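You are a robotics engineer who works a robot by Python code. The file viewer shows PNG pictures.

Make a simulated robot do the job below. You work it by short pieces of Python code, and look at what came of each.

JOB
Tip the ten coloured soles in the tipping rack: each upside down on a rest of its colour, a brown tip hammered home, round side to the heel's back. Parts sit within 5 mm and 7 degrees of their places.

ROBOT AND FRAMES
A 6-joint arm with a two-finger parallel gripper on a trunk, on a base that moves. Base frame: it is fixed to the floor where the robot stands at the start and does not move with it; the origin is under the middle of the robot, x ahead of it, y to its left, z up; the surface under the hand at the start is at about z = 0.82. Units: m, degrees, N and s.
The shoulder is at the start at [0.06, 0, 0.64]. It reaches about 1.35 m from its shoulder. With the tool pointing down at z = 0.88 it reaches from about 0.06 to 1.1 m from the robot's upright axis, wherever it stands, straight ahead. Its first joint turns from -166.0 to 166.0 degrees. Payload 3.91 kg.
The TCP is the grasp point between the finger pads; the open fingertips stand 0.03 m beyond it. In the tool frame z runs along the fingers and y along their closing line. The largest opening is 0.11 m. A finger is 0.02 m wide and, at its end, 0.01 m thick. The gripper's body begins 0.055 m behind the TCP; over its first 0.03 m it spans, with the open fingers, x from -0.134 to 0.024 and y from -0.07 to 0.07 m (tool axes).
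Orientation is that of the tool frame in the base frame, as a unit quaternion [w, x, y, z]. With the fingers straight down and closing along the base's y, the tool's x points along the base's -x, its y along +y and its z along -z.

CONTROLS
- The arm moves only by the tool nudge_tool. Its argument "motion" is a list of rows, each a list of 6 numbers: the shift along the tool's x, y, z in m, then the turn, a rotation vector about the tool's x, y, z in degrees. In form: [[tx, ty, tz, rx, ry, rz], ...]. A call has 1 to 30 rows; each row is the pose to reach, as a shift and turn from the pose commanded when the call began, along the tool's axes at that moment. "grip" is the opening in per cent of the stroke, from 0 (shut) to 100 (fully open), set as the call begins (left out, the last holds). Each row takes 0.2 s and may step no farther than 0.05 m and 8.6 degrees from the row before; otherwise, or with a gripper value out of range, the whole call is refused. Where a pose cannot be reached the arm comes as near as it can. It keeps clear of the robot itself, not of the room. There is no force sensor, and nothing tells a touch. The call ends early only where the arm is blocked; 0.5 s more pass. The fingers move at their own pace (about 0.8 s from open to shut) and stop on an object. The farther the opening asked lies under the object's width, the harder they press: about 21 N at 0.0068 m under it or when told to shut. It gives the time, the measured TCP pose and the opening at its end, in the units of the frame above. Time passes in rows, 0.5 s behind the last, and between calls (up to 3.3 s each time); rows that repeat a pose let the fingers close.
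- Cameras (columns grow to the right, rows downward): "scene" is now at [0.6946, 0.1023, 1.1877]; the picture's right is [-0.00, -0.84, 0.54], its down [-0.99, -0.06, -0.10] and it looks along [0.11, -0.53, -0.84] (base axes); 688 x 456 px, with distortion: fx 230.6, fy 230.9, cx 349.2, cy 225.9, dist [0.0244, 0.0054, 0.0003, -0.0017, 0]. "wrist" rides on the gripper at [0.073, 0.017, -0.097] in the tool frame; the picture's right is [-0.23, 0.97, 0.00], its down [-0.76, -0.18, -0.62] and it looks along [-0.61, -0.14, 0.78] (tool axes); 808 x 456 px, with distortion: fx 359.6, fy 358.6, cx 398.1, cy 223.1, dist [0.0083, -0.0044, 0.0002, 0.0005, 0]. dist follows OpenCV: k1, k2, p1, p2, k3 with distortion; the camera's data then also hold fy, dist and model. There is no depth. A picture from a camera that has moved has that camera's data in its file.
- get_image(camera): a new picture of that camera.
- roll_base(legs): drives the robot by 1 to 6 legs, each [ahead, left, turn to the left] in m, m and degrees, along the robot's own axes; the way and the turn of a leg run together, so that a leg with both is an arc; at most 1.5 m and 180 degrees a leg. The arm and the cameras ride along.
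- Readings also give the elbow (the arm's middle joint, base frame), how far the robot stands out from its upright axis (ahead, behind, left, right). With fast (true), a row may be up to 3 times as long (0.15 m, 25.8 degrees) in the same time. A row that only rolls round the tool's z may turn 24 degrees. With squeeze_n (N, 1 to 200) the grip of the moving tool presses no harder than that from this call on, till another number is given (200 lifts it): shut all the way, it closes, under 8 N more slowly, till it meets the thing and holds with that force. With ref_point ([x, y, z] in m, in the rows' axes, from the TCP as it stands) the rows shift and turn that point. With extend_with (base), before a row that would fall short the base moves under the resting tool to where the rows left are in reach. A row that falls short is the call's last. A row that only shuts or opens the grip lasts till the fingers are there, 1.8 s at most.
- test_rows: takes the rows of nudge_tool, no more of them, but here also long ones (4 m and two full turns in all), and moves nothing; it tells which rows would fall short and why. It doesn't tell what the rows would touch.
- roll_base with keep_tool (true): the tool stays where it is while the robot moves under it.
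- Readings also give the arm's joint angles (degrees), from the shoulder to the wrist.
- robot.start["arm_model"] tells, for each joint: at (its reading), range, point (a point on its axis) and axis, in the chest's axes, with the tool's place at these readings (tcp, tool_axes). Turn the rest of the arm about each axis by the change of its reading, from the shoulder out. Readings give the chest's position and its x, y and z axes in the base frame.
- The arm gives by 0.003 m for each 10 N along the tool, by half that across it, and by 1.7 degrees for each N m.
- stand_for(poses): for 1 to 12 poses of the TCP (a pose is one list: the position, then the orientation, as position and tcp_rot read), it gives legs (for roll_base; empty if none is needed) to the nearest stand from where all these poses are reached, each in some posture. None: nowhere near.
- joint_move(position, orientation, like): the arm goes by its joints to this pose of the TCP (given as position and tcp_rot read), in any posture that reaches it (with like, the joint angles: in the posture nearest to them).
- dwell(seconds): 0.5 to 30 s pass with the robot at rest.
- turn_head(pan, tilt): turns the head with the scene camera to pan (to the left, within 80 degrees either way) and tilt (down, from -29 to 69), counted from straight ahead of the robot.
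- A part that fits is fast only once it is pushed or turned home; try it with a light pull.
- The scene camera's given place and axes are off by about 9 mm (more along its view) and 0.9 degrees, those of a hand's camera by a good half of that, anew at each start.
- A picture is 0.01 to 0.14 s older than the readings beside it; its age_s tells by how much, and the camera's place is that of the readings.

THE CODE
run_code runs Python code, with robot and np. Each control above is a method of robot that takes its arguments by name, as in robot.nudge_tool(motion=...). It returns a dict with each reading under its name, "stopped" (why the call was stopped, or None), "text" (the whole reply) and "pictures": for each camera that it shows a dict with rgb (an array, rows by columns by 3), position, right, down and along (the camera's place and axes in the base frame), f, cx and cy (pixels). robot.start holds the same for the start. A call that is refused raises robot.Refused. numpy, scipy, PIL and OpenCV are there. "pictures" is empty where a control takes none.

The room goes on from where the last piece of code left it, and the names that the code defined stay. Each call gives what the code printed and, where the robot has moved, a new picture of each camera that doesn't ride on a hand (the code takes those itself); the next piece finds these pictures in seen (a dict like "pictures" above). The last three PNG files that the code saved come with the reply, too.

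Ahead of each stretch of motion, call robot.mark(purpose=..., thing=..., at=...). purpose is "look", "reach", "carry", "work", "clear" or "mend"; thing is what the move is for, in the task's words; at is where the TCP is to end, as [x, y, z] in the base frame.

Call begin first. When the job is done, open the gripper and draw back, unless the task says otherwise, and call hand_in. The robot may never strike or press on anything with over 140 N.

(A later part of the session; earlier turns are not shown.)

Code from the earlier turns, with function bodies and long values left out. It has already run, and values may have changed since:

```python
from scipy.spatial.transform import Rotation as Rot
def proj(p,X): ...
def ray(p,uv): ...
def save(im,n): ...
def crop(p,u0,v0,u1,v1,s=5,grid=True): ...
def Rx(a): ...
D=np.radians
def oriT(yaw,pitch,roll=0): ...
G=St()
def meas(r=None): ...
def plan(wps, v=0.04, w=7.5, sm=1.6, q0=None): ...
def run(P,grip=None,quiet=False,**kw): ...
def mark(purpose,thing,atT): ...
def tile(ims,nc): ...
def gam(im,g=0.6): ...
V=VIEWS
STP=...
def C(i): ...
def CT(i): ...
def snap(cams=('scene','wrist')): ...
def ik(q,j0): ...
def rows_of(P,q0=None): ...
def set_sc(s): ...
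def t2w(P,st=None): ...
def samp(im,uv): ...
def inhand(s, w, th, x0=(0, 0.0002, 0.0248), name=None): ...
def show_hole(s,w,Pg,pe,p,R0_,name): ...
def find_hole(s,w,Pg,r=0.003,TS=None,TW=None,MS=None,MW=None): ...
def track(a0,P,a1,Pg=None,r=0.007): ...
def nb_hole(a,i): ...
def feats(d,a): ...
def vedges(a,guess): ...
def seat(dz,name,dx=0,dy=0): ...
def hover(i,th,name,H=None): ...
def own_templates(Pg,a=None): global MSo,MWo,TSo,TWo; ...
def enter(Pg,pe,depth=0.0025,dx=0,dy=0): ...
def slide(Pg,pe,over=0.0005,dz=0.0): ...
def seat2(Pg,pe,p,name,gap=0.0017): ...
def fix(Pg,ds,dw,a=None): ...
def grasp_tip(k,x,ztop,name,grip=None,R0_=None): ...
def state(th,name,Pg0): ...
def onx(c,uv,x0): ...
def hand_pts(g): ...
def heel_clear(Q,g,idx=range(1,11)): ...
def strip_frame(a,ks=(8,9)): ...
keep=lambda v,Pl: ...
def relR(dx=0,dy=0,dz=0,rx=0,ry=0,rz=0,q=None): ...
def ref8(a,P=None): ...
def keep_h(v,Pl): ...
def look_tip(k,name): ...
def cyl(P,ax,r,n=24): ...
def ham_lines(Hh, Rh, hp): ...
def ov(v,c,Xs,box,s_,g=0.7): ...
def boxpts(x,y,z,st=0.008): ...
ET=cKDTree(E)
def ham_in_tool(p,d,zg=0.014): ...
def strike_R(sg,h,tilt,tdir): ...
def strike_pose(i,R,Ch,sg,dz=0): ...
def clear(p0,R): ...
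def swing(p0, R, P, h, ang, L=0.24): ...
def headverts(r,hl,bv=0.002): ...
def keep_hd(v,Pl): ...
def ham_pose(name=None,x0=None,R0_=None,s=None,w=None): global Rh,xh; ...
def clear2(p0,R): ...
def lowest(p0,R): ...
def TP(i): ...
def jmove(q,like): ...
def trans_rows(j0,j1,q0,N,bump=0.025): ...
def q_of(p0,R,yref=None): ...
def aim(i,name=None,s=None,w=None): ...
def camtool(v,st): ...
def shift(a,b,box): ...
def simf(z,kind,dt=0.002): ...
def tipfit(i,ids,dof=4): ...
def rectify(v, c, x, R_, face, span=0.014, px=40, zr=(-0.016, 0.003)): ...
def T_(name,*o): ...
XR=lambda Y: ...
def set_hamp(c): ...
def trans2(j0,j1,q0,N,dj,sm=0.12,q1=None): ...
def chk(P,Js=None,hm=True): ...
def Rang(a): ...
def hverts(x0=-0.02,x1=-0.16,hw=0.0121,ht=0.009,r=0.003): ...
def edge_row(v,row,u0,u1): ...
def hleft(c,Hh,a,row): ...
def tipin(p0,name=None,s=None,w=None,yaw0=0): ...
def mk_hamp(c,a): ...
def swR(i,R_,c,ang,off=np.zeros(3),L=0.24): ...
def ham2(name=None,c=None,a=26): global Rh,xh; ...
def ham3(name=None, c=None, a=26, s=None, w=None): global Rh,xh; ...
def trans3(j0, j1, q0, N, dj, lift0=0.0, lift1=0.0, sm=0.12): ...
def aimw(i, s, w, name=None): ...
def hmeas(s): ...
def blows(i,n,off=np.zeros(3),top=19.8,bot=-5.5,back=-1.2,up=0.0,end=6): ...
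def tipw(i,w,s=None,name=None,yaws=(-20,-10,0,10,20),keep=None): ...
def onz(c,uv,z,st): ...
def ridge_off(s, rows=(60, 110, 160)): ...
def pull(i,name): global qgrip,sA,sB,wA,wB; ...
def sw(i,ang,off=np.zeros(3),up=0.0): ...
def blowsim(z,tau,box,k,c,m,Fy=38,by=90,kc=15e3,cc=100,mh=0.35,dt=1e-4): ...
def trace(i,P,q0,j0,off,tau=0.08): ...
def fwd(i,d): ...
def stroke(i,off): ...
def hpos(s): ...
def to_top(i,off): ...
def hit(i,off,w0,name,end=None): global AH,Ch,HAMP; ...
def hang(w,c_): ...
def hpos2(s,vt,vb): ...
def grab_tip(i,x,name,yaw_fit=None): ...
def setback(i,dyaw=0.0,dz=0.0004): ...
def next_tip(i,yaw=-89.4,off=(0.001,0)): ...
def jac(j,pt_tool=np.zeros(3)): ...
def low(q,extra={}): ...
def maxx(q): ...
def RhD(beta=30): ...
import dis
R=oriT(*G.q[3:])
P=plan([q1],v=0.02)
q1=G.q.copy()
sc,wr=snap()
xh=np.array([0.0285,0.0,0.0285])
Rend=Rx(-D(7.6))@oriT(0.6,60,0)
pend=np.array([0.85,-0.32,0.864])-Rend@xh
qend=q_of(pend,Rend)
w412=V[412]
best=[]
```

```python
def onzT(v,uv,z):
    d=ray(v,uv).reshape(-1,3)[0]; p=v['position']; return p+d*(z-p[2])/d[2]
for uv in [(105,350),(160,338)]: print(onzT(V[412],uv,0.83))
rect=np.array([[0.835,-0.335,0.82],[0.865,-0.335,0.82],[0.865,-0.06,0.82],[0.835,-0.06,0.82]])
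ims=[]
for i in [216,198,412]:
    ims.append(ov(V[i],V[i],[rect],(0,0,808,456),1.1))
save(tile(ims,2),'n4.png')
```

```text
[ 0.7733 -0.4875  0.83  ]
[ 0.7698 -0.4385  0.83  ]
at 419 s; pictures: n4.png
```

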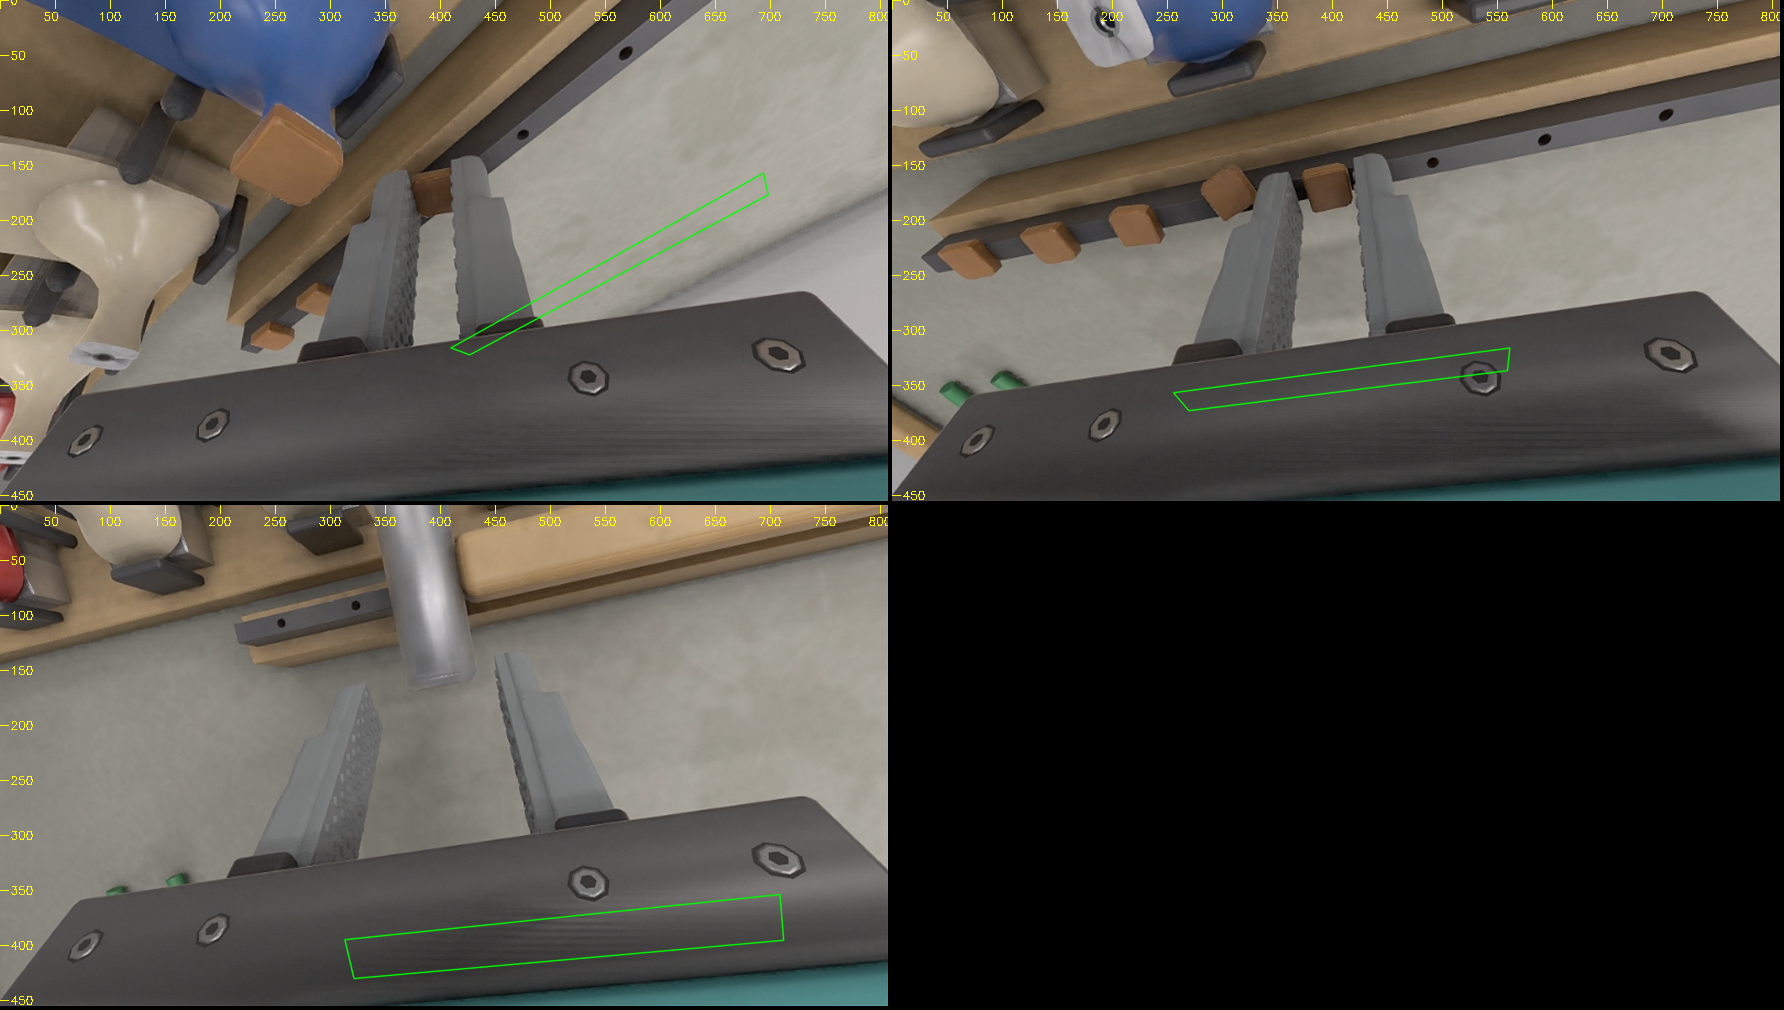

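```python
from scipy.spatial.transform import Slerp
def ham_cloud():
    # hammer frame: x: -handle dir?, use RhD columns: col0 , col1 = head axis, col2
    pts=[]
    for a in np.linspace(0,2*np.pi,12,endpoint=False):
        for l in np.linspace(-0.043,0.043,5): pts.append([0.0145*np.cos(a),l,0.0145*np.sin(a)])
    for l in np.linspace(0.0145,0.256,14):
        for a,b in ((1,1),(1,-1),(-1,1),(-1,-1)): pts.append([-l,a*0.012,b*0.009])
    return np.array(pts)
HC=ham_cloud()
def hamw(q,xh_,Rh_):
    R=oriT(*q[3:]); return q[:3]+(xh_+HC@Rh_.T)@R.T
print(hamw(G.q,xh,RhD()).min(0),hamw(G.q,xh,RhD()).max(0))
print(hamw(qend,xh,RhD()).min(0),hamw(qend,xh,RhD()).max(0))
R0=oriT(*G.q[3:]); c0=G.q[:3]+R0@xh
sl=Slerp([0,1],Rot.from_matrix([R0,Rend]))
def poseD(c,t):
    R=sl(t).as_matrix(); return q_of(np.array(c)-R@xh,R)
keys=[(c0+[0.0,0,0.012],0.0),(c0+[0.006,-0.002,0.04],0.08),([0.69,-0.25,0.96],0.3),([0.77,-0.29,0.965],0.62),([0.84,-0.315,0.93],0.93),([0.85,-0.32,0.885],1.0)]
W=[poseD(c,t) for c,t in keys]
P=plan(W,v=0.03,w=6)
print(len(P))
j=np.array(G.last['joints']) if 'joints' in G.last else None
print([k for k in G.last.keys()])
chk(P,hm=False)
for q in P:
    h=hamw(q,xh,RhD()); print(np.round(q,3), np.round(h.min(0),3), np.round(ET.query(h)[0].min(),3))
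```

```text
[ 0.5932 -0.242   0.8753] [0.6795 0.0291 0.9043]
[ 0.8355 -0.3401  0.8182] [ 0.8645 -0.0646  0.9085]
37
['stopped', 'text', 'time_s', 'position', 'tcp_rot', 'grip_width', 'joint angles', 'elbow', "joints allow a turn about the tool's z of", 'robot x, y, heading', 'stands out', 'chest position', 'chest axes', 'head pan, tilt', 'pictures']
[  0.675  -0.227   0.901   0.563 -28.14   -0.   ] fing 9 step 1 1.9 
[  0.675  -0.227   0.903   0.461 -23.032  -0.   ] fing 10 step 2 5.1 
[  0.675  -0.227   0.905   0.343 -17.149  -0.   ] fing 12 step 2 5.9 
[  0.675  -0.227   0.908   0.225 -11.266  -0.   ] fing 14 step 2 5.9 
[ 0.675 -0.227  0.91   0.108 -5.383 -0.   ] fing 15 step 2 5.9 
[ 0.676 -0.227  0.919  0.127  0.495 -0.092] fing 22 step 9 5.9 
[ 0.68  -0.229  0.939  0.466  6.355 -0.405] fing 42 step 21 5.9 
[ 0.69  -0.233  0.956  0.968 12.2   -0.856] fing 59 step 20 5.9 
[ 0.702 -0.239  0.968  1.506 18.039 -1.347] fing 76 step 18 5.9 
[ 0.714 -0.245  0.98   2.064 23.873 -1.858] head 88 step 18 5.9 
[ 0.726 -0.252  0.988  2.893 29.629 -2.644] head 85 step 16 5.8 
[ 0.739 -0.259  0.992  4.002 35.305 -3.716] head 80 step 15 5.8 
[ 0.751 -0.267  0.995  5.135 40.975 -4.812] head 76 step 15 5.8 
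[ 0.764 -0.275  0.998  6.268 46.644 -5.909] head 73 step 15 5.7 
[ 0.776 -0.282  1.001  7.473 52.226 -7.079] head 70 step 15 5.6 
[ 0.785 -0.287  1.001  9.852 56.4   -9.431] head 69 step 10 4.4 
[  0.79   -0.29    0.998  13.5    59.05  -13.064] head 69 step 7 3.3 
[  0.795  -0.292   0.995  17.275  61.547 -16.824] head 69 step 6 3.2 
[  0.8    -0.294   0.992  21.05   64.044 -20.584] head 69 step 6 3.1 
[  0.805  -0.297   0.988  24.826  66.541 -24.344] head 69 step 6 3.0 
[  0.81   -0.299   0.985  28.601  69.038 -28.105] head 67 step 6 2.9 
[  0.815  -0.301   0.982  32.376  71.535 -31.865] head 65 step 6 2.8 
[  0.82   -0.304   0.978  36.151  74.033 -35.625] head 63 step 6 2.7 
[  0.825  -0.306   0.975  39.926  76.53  -39.385] head 62 step 6 2.7 
[  0.83   -0.308   0.972  43.703  79.016 -43.147] head 60 step 6 2.6 
[  0.834  -0.31    0.968  47.62   80.668 -47.054] head 59 step 5 1.8 
[  0.835  -0.311   0.964  51.742  81.101 -51.172] head 58 step 4 0.8 
[  0.835  -0.311   0.96   55.902  81.308 -55.328] head 58 step 4 0.7 
[  0.836  -0.312   0.955  60.062  81.515 -59.485] head 59 step 4 0.7 
[  0.836  -0.312   0.951  64.222  81.722 -63.642] wcam 58 step 4 0.6 
[  0.837  -0.313   0.946  68.382  81.928 -67.799] wcam 54 step 4 0.6 
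[  0.837  -0.313   0.942  72.542  82.135 -71.956] wcam 49 step 4 0.6 
[  0.838  -0.313   0.938  76.702  82.342 -76.112] wcam 44 step 4 0.6 
[  0.838  -0.314   0.933  80.862  82.548 -80.269] wcam 39 step 4 0.6 
[  0.839  -0.314   0.929  85.022  82.755 -84.426] wcam 35 step 4 0.6 
[  0.839  -0.315   0.925  88.634  82.935 -88.035] wcam 32 step 4 0.5 
[  0.84   -0.315   0.924  89.948  83.    -89.349] wcam 31 step 1 0.2 
[  0.675  -0.227   0.901   0.563 -28.14   -0.   ] [ 0.591 -0.243  0.877] 0.012
[  0.675  -0.227   0.903   0.461 -23.032  -0.   ] [ 0.59  -0.243  0.878] 0.012
[  0.675  -0.227   0.905   0.343 -17.149  -0.   ] [ 0.59  -0.242  0.88 ] 0.012
[  0.675  -0.227   0.908   0.225 -11.266  -0.   ] [ 0.59  -0.242  0.882] 0.014
[ 0.675 -0.227  0.91   0.108 -5.383 -0.   ] [ 0.591 -0.242  0.885] 0.013
[ 0.676 -0.227  0.919  0.127  0.495 -0.092] [ 0.594 -0.242  0.893] 0.018
[ 0.68  -0.229  0.939  0.466  6.355 -0.405] [ 0.599 -0.245  0.905] 0.028
[ 0.69  -0.233  0.956  0.968 12.2   -0.856] [ 0.609 -0.25   0.914] 0.036
[ 0.702 -0.239  0.968  1.506 18.039 -1.347] [ 0.623 -0.257  0.919] 0.043
[ 0.714 -0.245  0.98   2.064 23.873 -1.858] [ 0.637 -0.263  0.924] 0.048
[ 0.726 -0.252  0.988  2.893 29.629 -2.644] [ 0.653 -0.271  0.926] 0.055
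[ 0.739 -0.259  0.992  4.002 35.305 -3.716] [ 0.67  -0.28   0.924] 0.063
[ 0.751 -0.267  0.995  5.135 40.975 -4.812] [ 0.687 -0.288  0.922] 0.075
[ 0.764 -0.275  0.998  6.268 46.644 -5.909] [ 0.705 -0.296  0.921] 0.088
[ 0.776 -0.282  1.001  7.473 52.226 -7.079] [ 0.723 -0.304  0.921] 0.1
[ 0.785 -0.287  1.001  9.852 56.4   -9.431] [ 0.737 -0.31   0.919] 0.109
[  0.79   -0.29    0.998  13.5    59.05  -13.064] [ 0.746 -0.315  0.913] 0.115
[  0.795  -0.292   0.995  17.275  61.547 -16.824] [ 0.755 -0.319  0.904] 0.114
[  0.8    -0.294   0.992  21.05   64.044 -20.584] [ 0.763 -0.323  0.896] 0.109
[  0.805  -0.297   0.988  24.826  66.541 -24.344] [ 0.772 -0.326  0.89 ] 0.103
[  0.81   -0.299   0.985  28.601  69.038 -28.105] [ 0.781 -0.328  0.886] 0.098
[  0.815  -0.301   0.982  32.376  71.535 -31.865] [ 0.79  -0.331  0.883] 0.093
[  0.82   -0.304   0.978  36.151  74.033 -35.625] [ 0.798 -0.332  0.882] 0.088
[  0.825  -0.306   0.975  39.926  76.53  -39.385] [ 0.807 -0.334  0.882] 0.083
[  0.83   -0.308   0.972  43.703  79.016 -43.147] [ 0.815 -0.334  0.883] 0.078
[  0.834  -0.31    0.968  47.62   80.668 -47.054] [ 0.821 -0.335  0.883] 0.075
[  0.835  -0.311   0.964  51.742  81.101 -51.172] [ 0.823 -0.336  0.878] 0.074
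[  0.835  -0.311   0.96   55.902  81.308 -55.328] [ 0.824 -0.337  0.873] 0.074
[  0.836  -0.312   0.955  60.062  81.515 -59.485] [ 0.826 -0.337  0.868] 0.073
[  0.836  -0.312   0.951  64.222  81.722 -63.642] [ 0.827 -0.338  0.864] 0.072
[  0.837  -0.313   0.946  68.382  81.928 -67.799] [ 0.828 -0.338  0.859] 0.072
[  0.837  -0.313   0.942  72.542  82.135 -71.956] [ 0.83  -0.339  0.855] 0.072
[  0.838  -0.313   0.938  76.702  82.342 -76.112] [ 0.831 -0.339  0.851] 0.071
[  0.838  -0.314   0.933  80.862  82.548 -80.269] [ 0.833 -0.34   0.847] 0.07
[  0.839  -0.314   0.929  85.022  82.755 -84.426] [ 0.834 -0.34   0.843] 0.069
[  0.839  -0.315   0.925  88.634  82.935 -88.035] [ 0.835 -0.34   0.84 ] 0.069
[  0.84   -0.315   0.924  89.948  83.    -89.349] [ 0.836 -0.34   0.839] 0.069
at 419 s; pictures: none, as the robot has not moved
```

```python
import types
mine={'R0','R','r','s','sc','wr','P','W','j','keys','h','q','sl','c0','HC','rect','ims','best','q1','Rend','pend','qend','f','n','k','v','i','c','uv','pts','w412','t'}
def gl(code):
    out=set()
    for ins in dis.get_instructions(code):
        if ins.opname=='LOAD_GLOBAL': out.add(ins.argval)
    for c_ in code.co_consts:
        if isinstance(c_,types.CodeType): out|=gl(c_)
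    return out
allg={}
for n_,f_ in list(globals().items()):
    if isinstance(f_,types.FunctionType) and f_.__globals__ is globals():
        g_=gl(f_.__code__)
        for x_ in g_: allg.setdefault(x_,[]).append(n_)
for x_ in sorted(mine):
    if x_ in allg: print(x_,allg[x_])
print(sorted(k_ for k_ in allg if not isinstance(globals().get(k_),types.FunctionType)))
dis.dis(oriT)
```

```text
HC ['hamw']
R0 ['oriT', 'angs', 'q_of']
keys ['resid']
sl ['poseD']
['AH', 'AM', 'CA', 'CH', 'CO', 'CV', 'Cd', 'Ch', 'ConvexHull', 'D', 'DIRS', 'DS', 'ET', 'Exception', 'FG', 'FING', 'G', 'HAMP', 'HAMP0', 'HAND', 'HC', 'HF', 'HL', 'HT', 'HT1', 'HW', 'Image', 'LK', 'LOC', 'M', 'MS1', 'MSc', 'MSo', 'MW1', 'MWc', 'MWo', 'NOM', 'OBS', 'P2', 'PINZ', 'PITS', 'R0', 'R0_', 'R7', 'RK', 'RT', 'Rh', 'Rot', 'RuntimeError', 'SC', 'SM', 'SMw', 'SOL', 'SP', 'STIP', 'STP', 'TH0', 'TIP', 'TL', 'TS1', 'TS2', 'TSo', 'TW1', 'TW2', 'TWo', 'V', 'VIEWS', 'WOFF', 'YAWS', 'abs', 'bool', 'cams', 'cv2', 'dict', 'dis', 'enumerate', 'float', 'id', 'int', 'isinstance', 'keys', 'kn', 'ks', 'len', 'list', 'max', 'min', 'ndi', 'nk', 'np', 'print', 'qgrip', 'range', 're', 'robot', 'round', 'sA', 'sB', 'set', 'sl', 'slice', 'sorted', 'ss', 'str', 'sum', 'tR', 'types', 'vids', 'wA', 'wB', 'xg', 'xh', 'xs', 'xx', 'yy', 'zip']
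 10           RESUME                   0
              LOAD_GLOBAL              1 (Rz + NULL)
              LOAD_GLOBAL              3 (D + NULL)
              LOAD_FAST                0 (yaw)
              CALL                     1
              CALL                     1
              LOAD_GLOBAL              5 (Ry + NULL)
              LOAD_GLOBAL              3 (D + NULL)
              LOAD_FAST                1 (pitch)
              CALL                     1
              UNARY_NEGATIVE
              CALL                     1
              BINARY_OP                4 (@)
              LOAD_GLOBAL              7 (Rx + NULL)
              LOAD_GLOBAL              3 (D + NULL)
              LOAD_FAST                2 (roll)
              CALL                     1
              CALL                     1
              BINARY_OP                4 (@)
              LOAD_GLOBAL              8 (R0)
              BINARY_OP                4 (@)
              RETURN_VALUE
at 419 s; pictures: none, as the robot has not moved
```

```python
R0=np.diag([-1.,1.,-1.])
print(np.round(oriT(*G.q[3:]),4)); print(np.round(meas()[1],4))
PROTECT=set(k_ for k_ in allg)
_Ra=oriT(*G.q[3:]); c0=G.q[:3]+_Ra@xh
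Rend=Rx(-D(7.6))@oriT(0.6,60,0)
slD=Slerp([0,1],Rot.from_matrix([_Ra,Rend]))
def poseD(c,t):
    R_=slD(t).as_matrix(); return q_of(np.array(c)-R_@xh,R_)
kys=[(c0+[0.0,0,0.012],0.0),(c0+[0.006,-0.002,0.04],0.08),([0.69,-0.25,0.96],0.3),([0.77,-0.29,0.965],0.62),([0.84,-0.315,0.93],0.93),([0.85,-0.32,0.885],1.0)]
W_=[poseD(c,t) for c,t in kys]
P=plan(W_,v=0.03,w=6)
print(len(P))
chk(P,hm=False)
for q in P:
    h=hamw(q,xh,RhD()); print(np.round(q,3), np.round(h.min(0),3), np.round(ET.query(h)[0].min(),3))
print(G.last['joint angles'])
```

```text
[[-0.866  -0.0105 -0.5   ]
 [-0.0091  0.9999 -0.0052]
 [ 0.5     0.     -0.866 ]]
[[-0.8654 -0.0131 -0.5009]
 [-0.0122  0.9999 -0.005 ]
 [ 0.5009  0.0018 -0.8655]]
18
[  0.676  -0.227   0.909   0.622 -29.31   -0.053] fing 14 step 9 0.7 
[  0.678  -0.228   0.932   0.754 -25.411  -0.352] fing 35 step 23 3.9 
[  0.687  -0.232   0.952   0.996 -19.547  -0.814] fing 55 step 21 5.9 
[  0.698  -0.237   0.964   1.28  -13.675  -1.287] fing 71 step 18 5.9 
[ 0.71  -0.243  0.977  1.567 -7.803 -1.76 ] fing 88 step 18 5.9 
[ 0.723 -0.25   0.986  1.931 -1.943 -2.291] head 86 step 17 5.9 
[ 0.735 -0.257  0.991  2.429  3.899 -2.918] head 81 step 16 5.9 
[ 0.748 -0.265  0.994  2.958  9.737 -3.568] head 77 step 15 5.9 
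[ 0.761 -0.273  0.997  3.486 15.575 -4.217] head 73 step 15 5.9 
[ 0.774 -0.281  1.001  4.019 21.412 -4.871] head 70 step 15 5.9 
[ 0.786 -0.287  1.     4.827 27.159 -5.787] head 69 step 14 5.8 
[ 0.797 -0.293  0.994  6.025 32.781 -7.073] head 68 step 13 5.8 
[ 0.807 -0.297  0.987  7.29  38.38  -8.424] head 68 step 13 5.7 
[ 0.817 -0.302  0.98   8.556 43.98  -9.775] head 64 step 13 5.7 
[  0.827  -0.307   0.973   9.831  49.548 -11.135] head 61 step 13 5.7 
[  0.835  -0.311   0.957  11.34   54.385 -12.715] head 59 step 19 4.9 
[  0.838  -0.314   0.933  12.89   57.842 -14.312] wcam 39 step 24 3.6 
[  0.84   -0.315   0.924  13.467  59.062 -14.906] wcam 31 step 9 1.3 
[  0.676  -0.227   0.909   0.622 -29.31   -0.053] [ 0.594 -0.242  0.883] 0.008
[  0.678  -0.228   0.932   0.754 -25.411  -0.352] [ 0.597 -0.244  0.901] 0.027
[  0.687  -0.232   0.952   0.996 -19.547  -0.814] [ 0.605 -0.248  0.912] 0.033
[  0.698  -0.237   0.964   1.28  -13.675  -1.287] [ 0.619 -0.255  0.917] 0.042
[ 0.71  -0.243  0.977  1.567 -7.803 -1.76 ] [ 0.633 -0.261  0.923] 0.047
[ 0.723 -0.25   0.986  1.931 -1.943 -2.291] [ 0.648 -0.269  0.926] 0.053
[ 0.735 -0.257  0.991  2.429  3.899 -2.918] [ 0.665 -0.277  0.924] 0.061
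[ 0.748 -0.265  0.994  2.958  9.737 -3.568] [ 0.683 -0.286  0.923] 0.073
[ 0.761 -0.273  0.997  3.486 15.575 -4.217] [ 0.701 -0.294  0.922] 0.085
[ 0.774 -0.281  1.001  4.019 21.412 -4.871] [ 0.72  -0.302  0.921] 0.098
[ 0.786 -0.287  1.     4.827 27.159 -5.787] [ 0.739 -0.31   0.918] 0.11
[ 0.797 -0.293  0.994  6.025 32.781 -7.073] [ 0.756 -0.316  0.91 ] 0.113
[ 0.807 -0.297  0.987  7.29  38.38  -8.424] [ 0.774 -0.322  0.902] 0.102
[ 0.817 -0.302  0.98   8.556 43.98  -9.775] [ 0.792 -0.327  0.895] 0.091
[  0.827  -0.307   0.973   9.831  49.548 -11.135] [ 0.81  -0.332  0.888] 0.081
[  0.835  -0.311   0.957  11.34   54.385 -12.715] [ 0.824 -0.336  0.872] 0.074
[  0.838  -0.314   0.933  12.89   57.842 -14.312] [ 0.833 -0.339  0.848] 0.07
[  0.84   -0.315   0.924  13.467  59.062 -14.906] [ 0.836 -0.34   0.839] 0.069
[37.8, 17.1, 0.0, 89.4, -9.7, 101.7, -19.2]
at 419 s; pictures: none, as the robot has not moved
```

```python
def jpath(P,j0=None):
    j=np.array(G.last['joint angles'] if j0 is None else j0,float); Js=[]
    for q in P:
        o=ik(q,j)
        j=np.array(o[0] if isinstance(o,tuple) else o,float); Js.append(j.copy())
    return np.array(Js)
try:
    Js=jpath(P); print(np.round(Js,1))
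    chk(P,Js,hm=False)
except Exception as e:
    print('err',e); dis.dis(ik)
print(robot.test_rows(motion=rows_of(P))['text'][:600])
```

```text
[[ 37.8  17.3   0.   88.5  -9.6 102.  -19.1]
 [ 38.1  15.9   0.   87.3  -8.9 100.7 -19.7]
 [ 38.5  14.6  -0.   86.2  -7.6  97.3 -20.4]
 [ 39.   13.8  -0.   85.3  -6.1  93.2 -21.2]
 [ 39.6  13.   -0.   84.6  -4.6  88.9 -21.9]
 [ 40.2  12.4  -0.   84.3  -2.9  84.2 -22.9]
 [ 40.9  11.8  -0.   84.6  -1.1  78.8 -24.1]
 [ 41.7  11.3   0.   85.2   1.   73.2 -25.5]
 [ 42.4  10.9   0.   85.9   3.5  67.4 -27.2]
 [ 43.2  10.6   0.   86.7   6.3  61.6 -29.3]
 [ 43.9  10.3   0.   88.    9.6  55.4 -32. ]
 [ 44.5   9.9   0.   90.2  13.5  48.6 -35.5]
 [ 45.    9.8   0.   92.3  18.8  42.  -40.3]
 [ 45.6   9.9   0.   94.4  25.9  35.7 -46.9]
 [ 46.1  10.2   0.   96.3  35.8  30.2 -56.1]
 [ 46.6  10.8   0.   98.8  49.3  25.6 -69.1]
 [ 47.   11.6   0.  101.5  64.5  22.8 -84.4]
 [ 47.1  12.    0.  102.5  70.7  22.2 -90.7]]
[  0.676  -0.227   0.909   0.622 -29.31   -0.053] fing 14 step 9 0.7 [ 38.  17.   0.  88. -10. 102. -19.]
[  0.678  -0.228   0.932   0.754 -25.411  -0.352] fing 35 step 23 3.9 [ 38.  16.   0.  87.  -9. 101. -20.]
[  0.687  -0.232   0.952   0.996 -19.547  -0.814] fing 55 step 21 5.9 [ 39.  15.  -0.  86.  -8.  97. -20.]
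[  0.698  -0.237   0.964   1.28  -13.675  -1.287] fing 71 step 18 5.9 [ 39.  14.  -0.  85.  -6.  93. -21.]
[ 0.71  -0.243  0.977  1.567 -7.803 -1.76 ] fing 88 step 18 5.9 [ 40.  13.  -0.  85.  -5.  89. -22.]
[ 0.723 -0.25   0.986  1.931 -1.943 -2.291] head 86 step 17 5.9 [ 40.  12.  -0.  84.  -3.  84. -23.]
[ 0.735 -0.257  0.991  2.429  3.899 -2.918] head 81 step 16 5.9 [ 41.  12.  -0.  85.  -1.  79. -24.]
[ 0.748 -0.265  0.994  2.958  9.737 -3.568] head 77 step 15 5.9 [ 42.  11.   0.  85.   1.  73. -26.]
[ 0.761 -0.273  0.997  3.486 15.575 -4.217] head 73 step 15 5.9 [ 42.  11.   0.  86.   3.  67. -27.]
[ 0.774 -0.281  1.001  4.019 21.412 -4.871] head 70 step 15 5.9 [ 43.  11.   0.  87.   6.  62. -29.]
[ 0.786 -0.287  1.     4.827 27.159 -5.787] head 69 step 14 5.8 [ 44.  10.   0.  88.  10.  55. -32.]
[ 0.797 -0.293  0.994  6.025 32.781 -7.073] head 68 step 13 5.8 [ 44.  10.   0.  90.  14.  49. -36.]
[ 0.807 -0.297  0.987  7.29  38.38  -8.424] head 68 step 13 5.7 [ 45.  10.   0.  92.  19.  42. -40.]
[ 0.817 -0.302  0.98   8.556 43.98  -9.775] head 64 step 13 5.7 [ 46.  10.   0.  94.  26.  36. -47.]
[  0.827  -0.307   0.973   9.831  49.548 -11.135] head 61 step 13 5.7 [ 46.  10.   0.  96.  36.  30. -56.]
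[  0.835  -0.311   0.957  11.34   54.385 -12.715] head 59 step 19 4.9 [ 47.  11.   0.  99.  49.  26. -69.]
[  0.838  -0.314   0.933  12.89   57.842 -14.312] wcam 39 step 24 3.6 [ 47.  12.   0. 102.  64.  23. -84.]
[  0.84   -0.315   0.924  13.467  59.062 -14.906] wcam 31 step 9 1.3 [ 47.  12.   0. 102.  71.  22. -91.]
every row is in reach
at 419 s; pictures: scene
```

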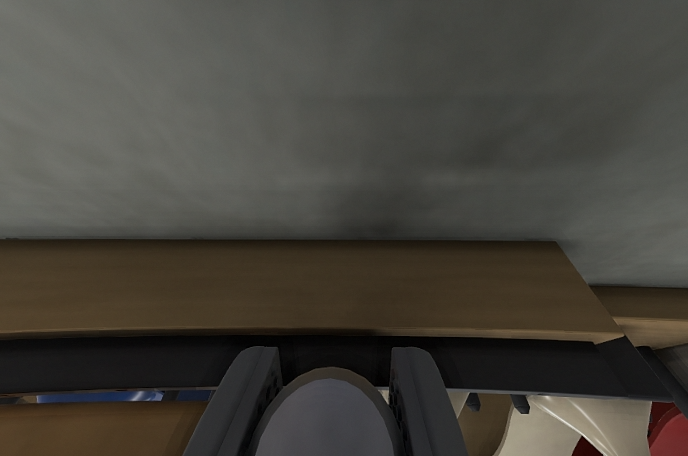

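```python
PD=P.copy()
mark('carry','hammer',qend[:3])
qa=G.q.copy(); qa[2]+=0.003
qb=(PD[0]+PD[1])/2
run([qa,PD[0],qb,PD[1]])
sc,wr=snap(); set_sc(sc)
Rh=RhD()
save(tile([ov(wr,CT(wr),ham_lines(xh,RhD(),(0.0145,0.043,0.241,0.0122,0.009)),(150,0,808,356),1.5),ov(sc,CT(sc),ham_lines(xh,RhD(),(0.0145,0.043,0.241,0.0122,0.009)),(0,200,540,456),1.7)],2),'n5.png')
```

```text
t 420.5 at [ 0.6774 -0.2286  0.9343] [  0.5 -25.4  -0.3] err mm [-1.1 -0.8  1.9] deg [-0.2  0.1  0.1] grip 0.0285 j [38.2, 15.3, 0.0, 87.5, -8.7, 100.8, -19.7] stop None
at 420 s; pictures: scene, n5.png
```

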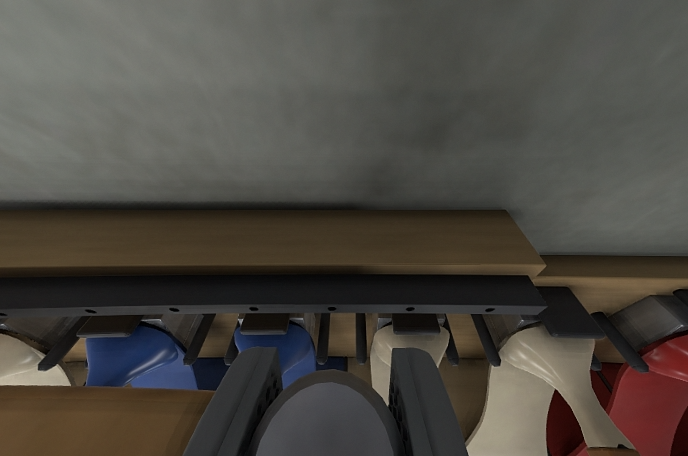

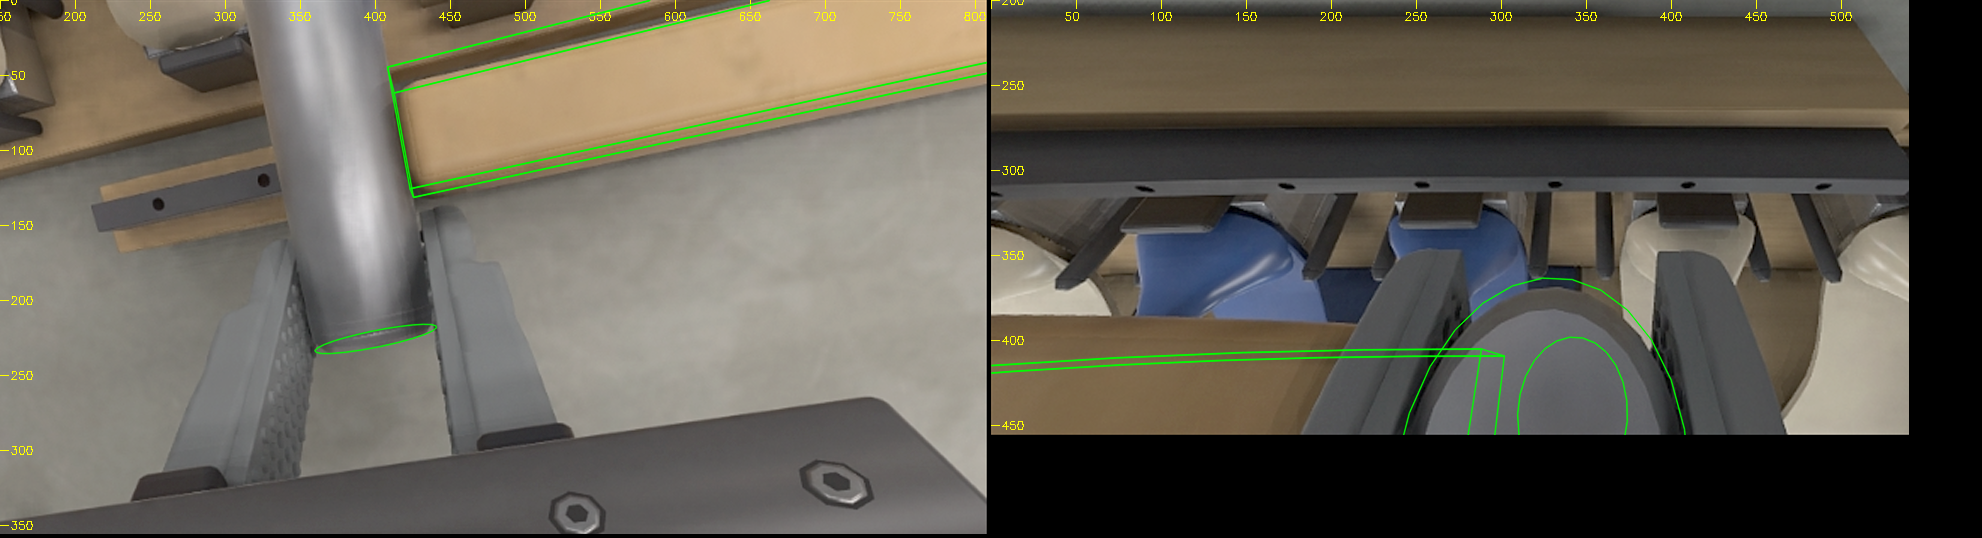

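```python
run(np.r_[PD[2:-1],[PD[-2]]])
sc,wr=snap(); set_sc(sc)
hp_=(0.0145,0.043,0.241,0.0122,0.009)
save(tile([ov(wr,CT(wr),ham_lines(xh,RhD(),hp_),(150,0,808,356),1.4),ov(sc,CT(sc),ham_lines(xh,RhD(),hp_),(0,200,540,456),1.7)],2),'n6.png')
```

```text
t 424.0 at [ 0.8376 -0.3128  0.9347] [ 12.2  57.3 -13.5] err mm [-0.9  1.2  1.9] deg [-0.7 -0.5  0.8] grip 0.0283 j [47.0, 11.0, 0.0, 101.5, 62.5, 23.3, -82.3] stop None
at 424 s; pictures: scene, n6.png
```

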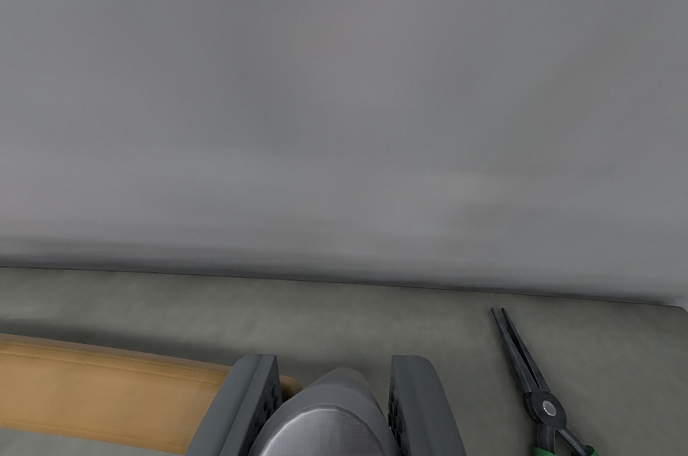

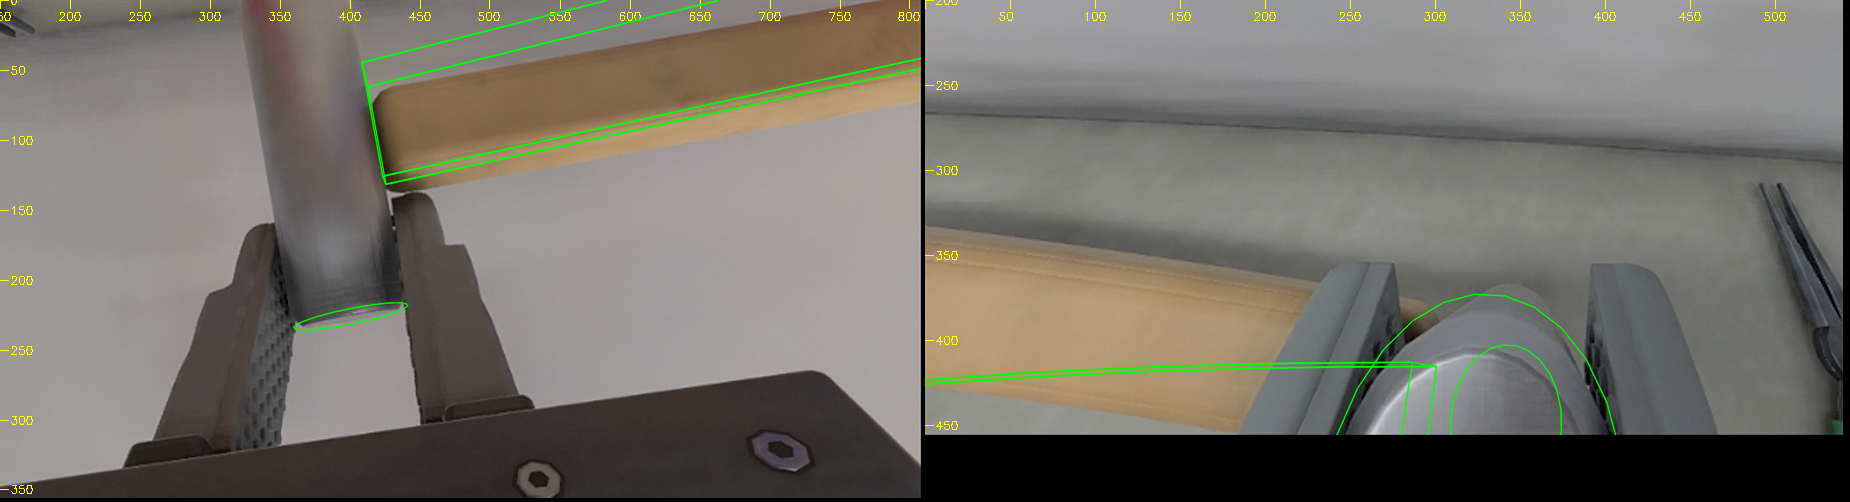

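```python
save(gam(crop(sc,0,230,688,456,2.7),0.8),'n7a.png')
save(gam(crop(wr,250,0,808,300,3.2),0.7),'n7b.png')
print(sc['id'],wr['id'])
```

```text
419 420
at 424 s; pictures: n7a.png, n7b.png
```

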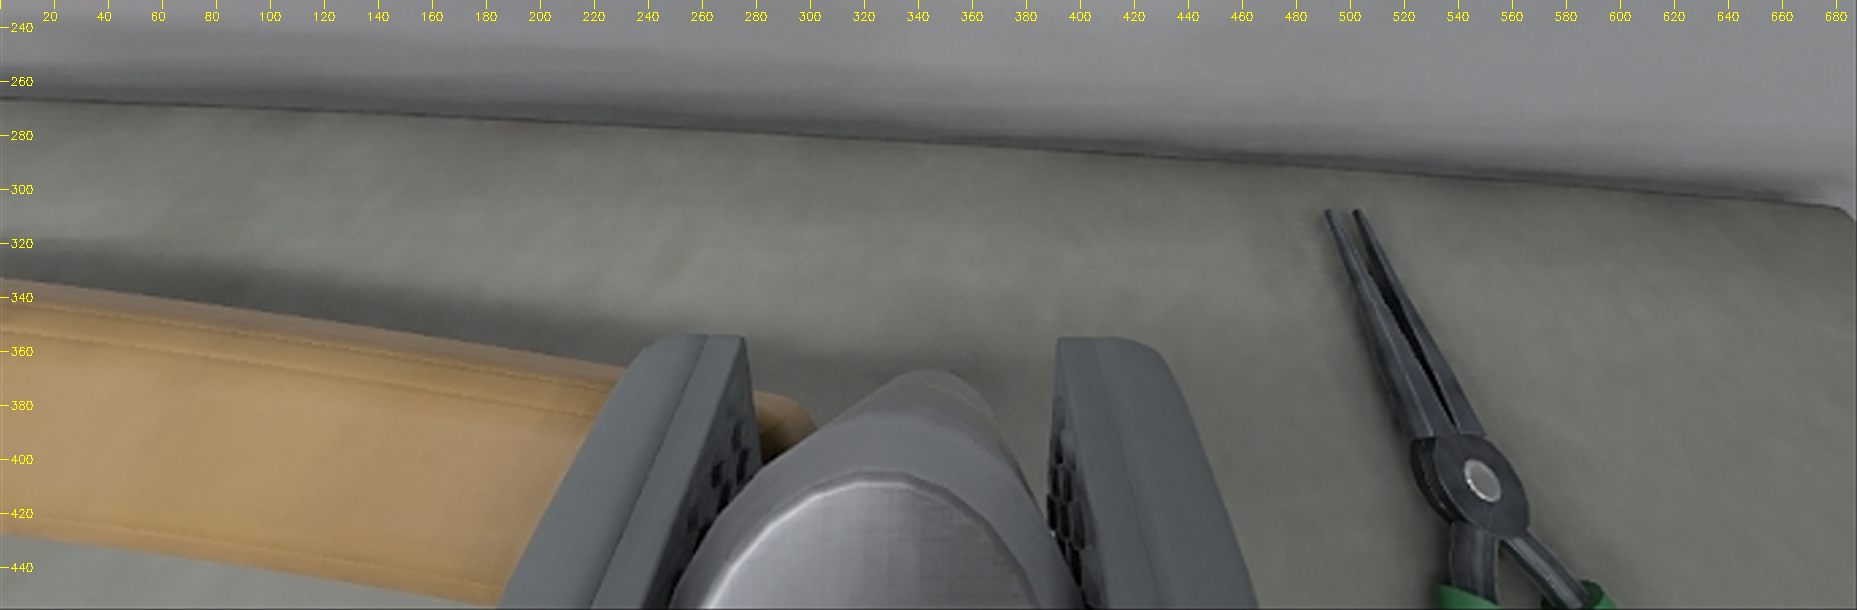

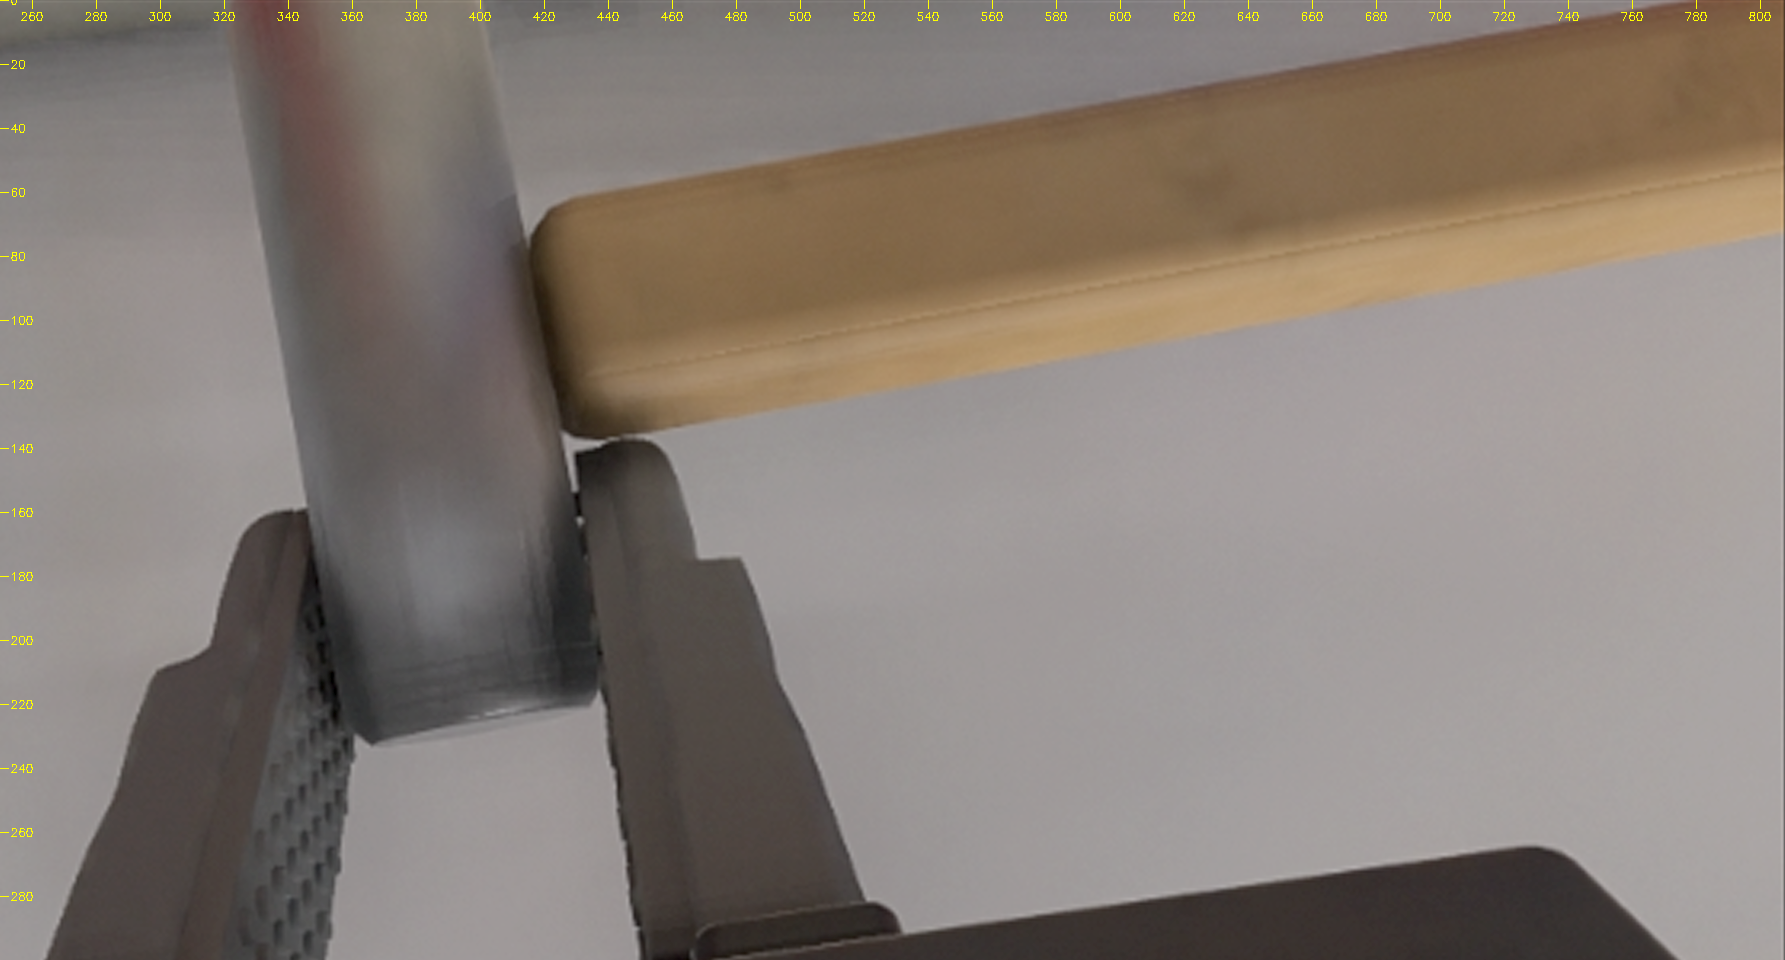

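```python
from scipy.optimize import least_squares
def sd_head(p,r=0.0145,hl=0.043,bv=0.0025):
    a=np.hypot(p[...,0],p[...,2])-r; b=np.abs(p[...,1])-hl
    d=np.maximum(a,b); return np.maximum(d,(a+b+bv)/np.sqrt(2))
def sd_hand(p,rr=0.004):
    c=np.array([-(0.0145+0.1205),0,0]); hh=np.array([0.1205,0.0122,0.009])-rr
    d=np.abs(p-c)-hh
    return np.linalg.norm(np.maximum(d,0),axis=-1)+np.minimum(d.max(-1),0)-rr
_ts=np.linspace(0.02,0.4,1500)
def hamfit(obs,c0_,R0h,free=(1,1,1,1,1,1),prior=None):
    rays=[(o[0]['position'],ray(o[0],o[1]).reshape(-1,3)[0],o[2]) for o in obs]
    def unp(x): return c0_+x[:3]*1e-3, Rot.from_rotvec(np.radians(x[3:6])).as_matrix()@R0h
    def fun(x):
        c,R_=unp(x); res=[]
        for p,d,kind in rays:
            p_=(p-c)@R_; d_=d@R_
            if kind in('face+','face-'):
                yy_=0.043 if kind=='face+' else -0.043
                t=(yy_-p_[1])/d_[1]; X_=p_+t*d_; res.append((np.hypot(X_[0],X_[2])-0.012)*1e3*0.7)
            else:
                X_=p_+_ts[:,None]*d_
                res.append((sd_head(X_) if kind=='head' else sd_hand(X_)).min()*1e3)
        res+=list(x*0.01)
        if prior: res+=list(prior(c,R_))
        return np.array(res)
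    o=least_squares(fun,np.zeros(6),diff_step=None,x_scale=1.0,loss='soft_l1',f_scale=0.5,jac=lambda x:np.array([(fun(x+0.1*e)-fun(x-0.1*e))/0.2 for e in np.eye(6)]).T)
    c,R_=unp(o.x); print('fit',np.round(o.x,1),'res',np.round(fun(o.x)[:len(obs)],1))
    return c,R_
cs,cw=CT(sc),CT(wr)
obs=[(cs,u,'hand') for u in [(0,333),(100,347.5),(200,362.5),(228,366.5),(0,428),(100,442),(180,454)]]
obs+=[(cs,u,'head') for u in [(345,366.5),(330,370),(360,373),(310,379.5),(285,398),(372,395),(385,420)]]
obs+=[(cs,u,'face+') for u in [(325,407.5),(280,427),(262,452),(370,432),(382,452)]]
obs+=[(cw,u,'head') for u in [(321,0),(334,80),(345,150),(401,0),(412,60),(429,150),(400,226.5)]]
obs+=[(cw,u,'hand') for u in [(440,60.5),(600,32.5),(780,0),(460,134),(600,108),(806,73)]]
cH,RH=hamfit(obs,xh,Rot.from_rotvec([0,np.radians(-15),0]).as_matrix()@RhD())
pm,Rm=meas()
print(np.round(cH,4)); print(np.round(RH,3))
print('world centre',pm+Rm@cH); print(np.round(Rm@RH,3))
save(tile([ov(wr,cw,ham_lines(cH,RH,hp_),(150,0,808,356),1.4),ov(sc,cs,ham_lines(cH,RH,hp_),(0,200,540,456),1.7)],2),'n8.png')
hw_=pm+(cH+HC@RH.T)@Rm.T; print(hw_.min(0),hw_.max(0))
```

```text
fit [-4.6  0.3  4.2  6.2  3.5  5.6] res [ 0.3 -0.1  0.1  0.3  0.6  0.6  0.3 -0.  -0.1  0.1  0.8  0.4 -0.4  0.  -0.2 -0.2 -0.3 -0.1 -0.1 -0.  -0.3 -0.  -0.3 -0.3 -0.1 -1.6 -1.1 -1.1 -0.6 -0.2 -0.8 -0.6]
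[0.0239 0.0003 0.0327]
[[ 0.094 -0.749  0.656]
 [-0.989  0.003  0.145]
 [-0.111 -0.663 -0.74 ]]
world centre [ 0.8527 -0.317   0.8974]
[[-0.13  -0.168 -0.977]
 [-0.986  0.125  0.11 ]
 [ 0.104  0.978 -0.182]]
[ 0.8313 -0.3367  0.8523] [ 0.8968 -0.0621  0.9425]
at 424 s; pictures: n8.png
```

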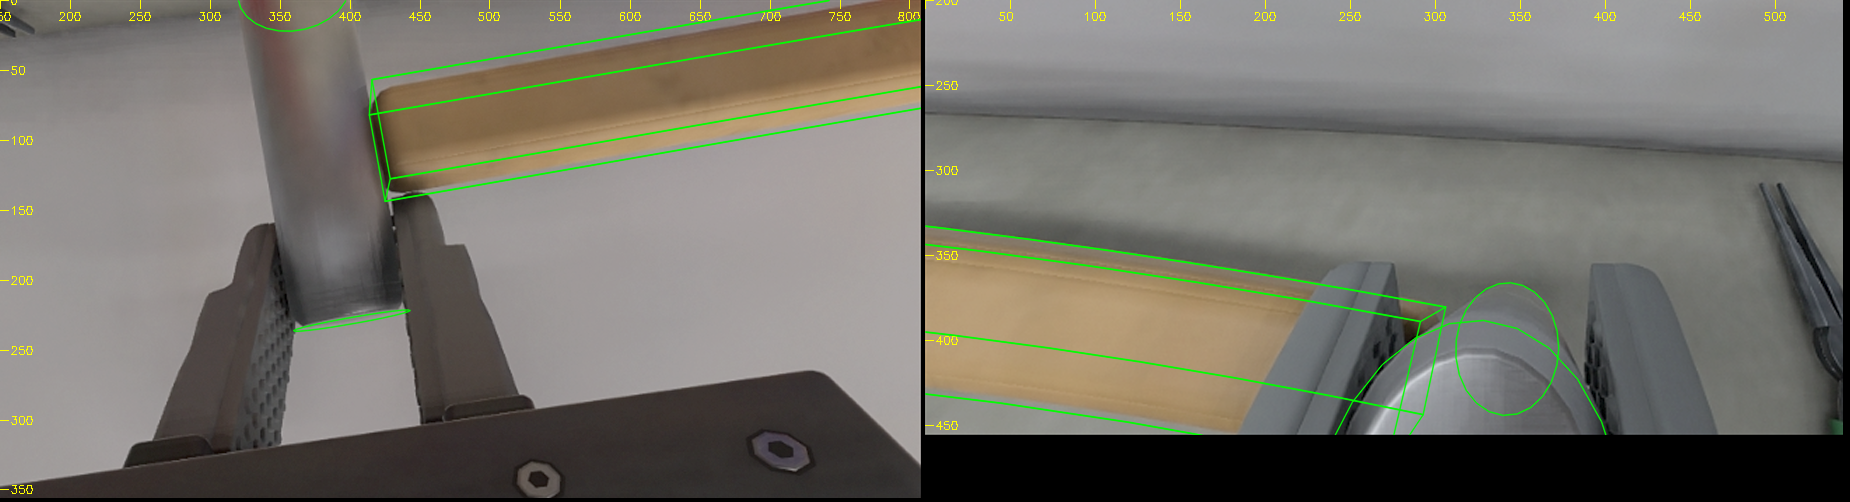

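```python
def q_rel(pt,Rt,ref=None):
    # commanded pose so that the measured pose becomes (pt,Rt), keeping the present offset
    pm,Rm=meas(); Rc=oriT(*G.q[3:])
    return q_of(G.q[:3]+(pt-pm), Rt@Rm.T@Rc)
def stand_R(psi,sl_=7.3):
    d=np.array([np.sin(D(psi))*np.cos(D(sl_)),np.cos(D(psi))*np.cos(D(sl_)),-np.sin(D(sl_))])
    c0_=-d; c2=np.array([-np.cos(D(psi)),np.sin(D(psi)),0]); c1=np.cross(c2,c0_)
    return np.c_[c0_,c1,c2]
Rt=stand_R(4.0); print(np.round(Rt,3),np.linalg.det(Rt),np.linalg.det(RH))
Rtool=Rt@RH.T
def qst(z): return q_rel(np.array([0.848,-0.318,z])-Rtool@cH,Rtool)
qs1,qs2=qst(0.872),qst(0.8635)
print(qs1,qs2,low(qs2))
P=np.r_[plan([qs1],v=0.012,w=4),[(qs1+qs2)/2,qs2,qs2]]
Js=jpath(P); chk(P,Js,hm=False)
for q in P: print(np.round(hamw(q,cH,RH).min(0),4))
```

```text
[[-0.069  0.009 -0.998]
 [-0.989  0.127  0.07 ]
 [ 0.127  0.992  0.   ]] 0.9999999999999998 1.0
[  0.8407  -0.3153   0.9096  12.5245  47.497  -10.9552] [  0.8407  -0.3153   0.9011  12.5245  47.497  -10.9552] {'fing': 0.87, 'body': 0.912, 'neck': 0.923, 'wrist': 0.973, 'head': 0.935, 'wcam': 0.87}
[  0.839  -0.314   0.931  12.857  56.918 -14.012] wcam 40 step 2 1.0 [ 47.  12.  -0. 101.  62.  23. -82.]
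[  0.839  -0.314   0.925  12.765  54.312 -13.167] wcam 41 step 6 2.7 [ 47.  12.  -0. 100.  55.  25. -77.]
[  0.84   -0.315   0.917  12.649  51.027 -12.101] wcam 43 step 7 3.4 [ 47.  13.  -0.  99.  48.  27. -70.]
[  0.84   -0.315   0.912  12.557  48.421 -11.255] wcam 44 step 6 2.7 [ 47.  13.  -0.  98.  43.  28. -66.]
[  0.841  -0.315   0.91   12.525  47.497 -10.955] head 43 step 2 1.0 [ 47.  14.  -0.  98.  41.  29. -65.]
[  0.841  -0.315   0.905  12.525  47.497 -10.955] wcam 42 step 4 0.0 [ 47.  14.  -0.  98.  42.  29. -65.]
[  0.841  -0.315   0.901  12.525  47.497 -10.955] wcam 39 step 4 0.0 [ 47.  14.  -0.  99.  42.  29. -66.]
[  0.841  -0.315   0.901  12.525  47.497 -10.955] wcam 39 step 0 0.0 [ 47.  14.  -0.  99.  42.  29. -66.]
[ 0.8324 -0.3385  0.8483]
[ 0.833  -0.3387  0.8421]
[ 0.8338 -0.3391  0.8341]
[ 0.8345 -0.3393  0.827 ]
[ 0.8348 -0.3394  0.8246]
[ 0.8348 -0.3394  0.8203]
[ 0.8348 -0.3394  0.8161]
[ 0.8348 -0.3394  0.8161]
at 424 s; pictures: none, as the robot has not moved
```

```python
mark('carry','hammer',qs2[:3])
run(P)
sc,wr=snap(); set_sc(sc)
pm,Rm=meas()
print('centre if no slip',pm+Rm@cH); print(np.round(Rm@RH,3))
save(tile([ov(wr,CT(wr),ham_lines(cH,RH,hp_),(150,0,808,356),1.4),ov(sc,CT(sc),ham_lines(cH,RH,hp_),(0,200,540,456),1.7)],2),'n9.png')
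```

```text
t 425.9 at [ 0.8397 -0.3132  0.9011] [ 12.3  47.9 -10.7] err mm [-1.   2.1  0. ] deg [-0.2  0.4  0.2] grip 0.0283 j [46.6, 13.2, 0.0, 99.1, 43.1, 28.4, -66.4] stop None
centre if no slip [ 0.8486 -0.3172  0.8618]
[[-0.071 -0.008 -0.997]
 [-0.989  0.128  0.07 ]
 [ 0.127  0.992 -0.017]]
at 426 s; pictures: scene, n9.png
```

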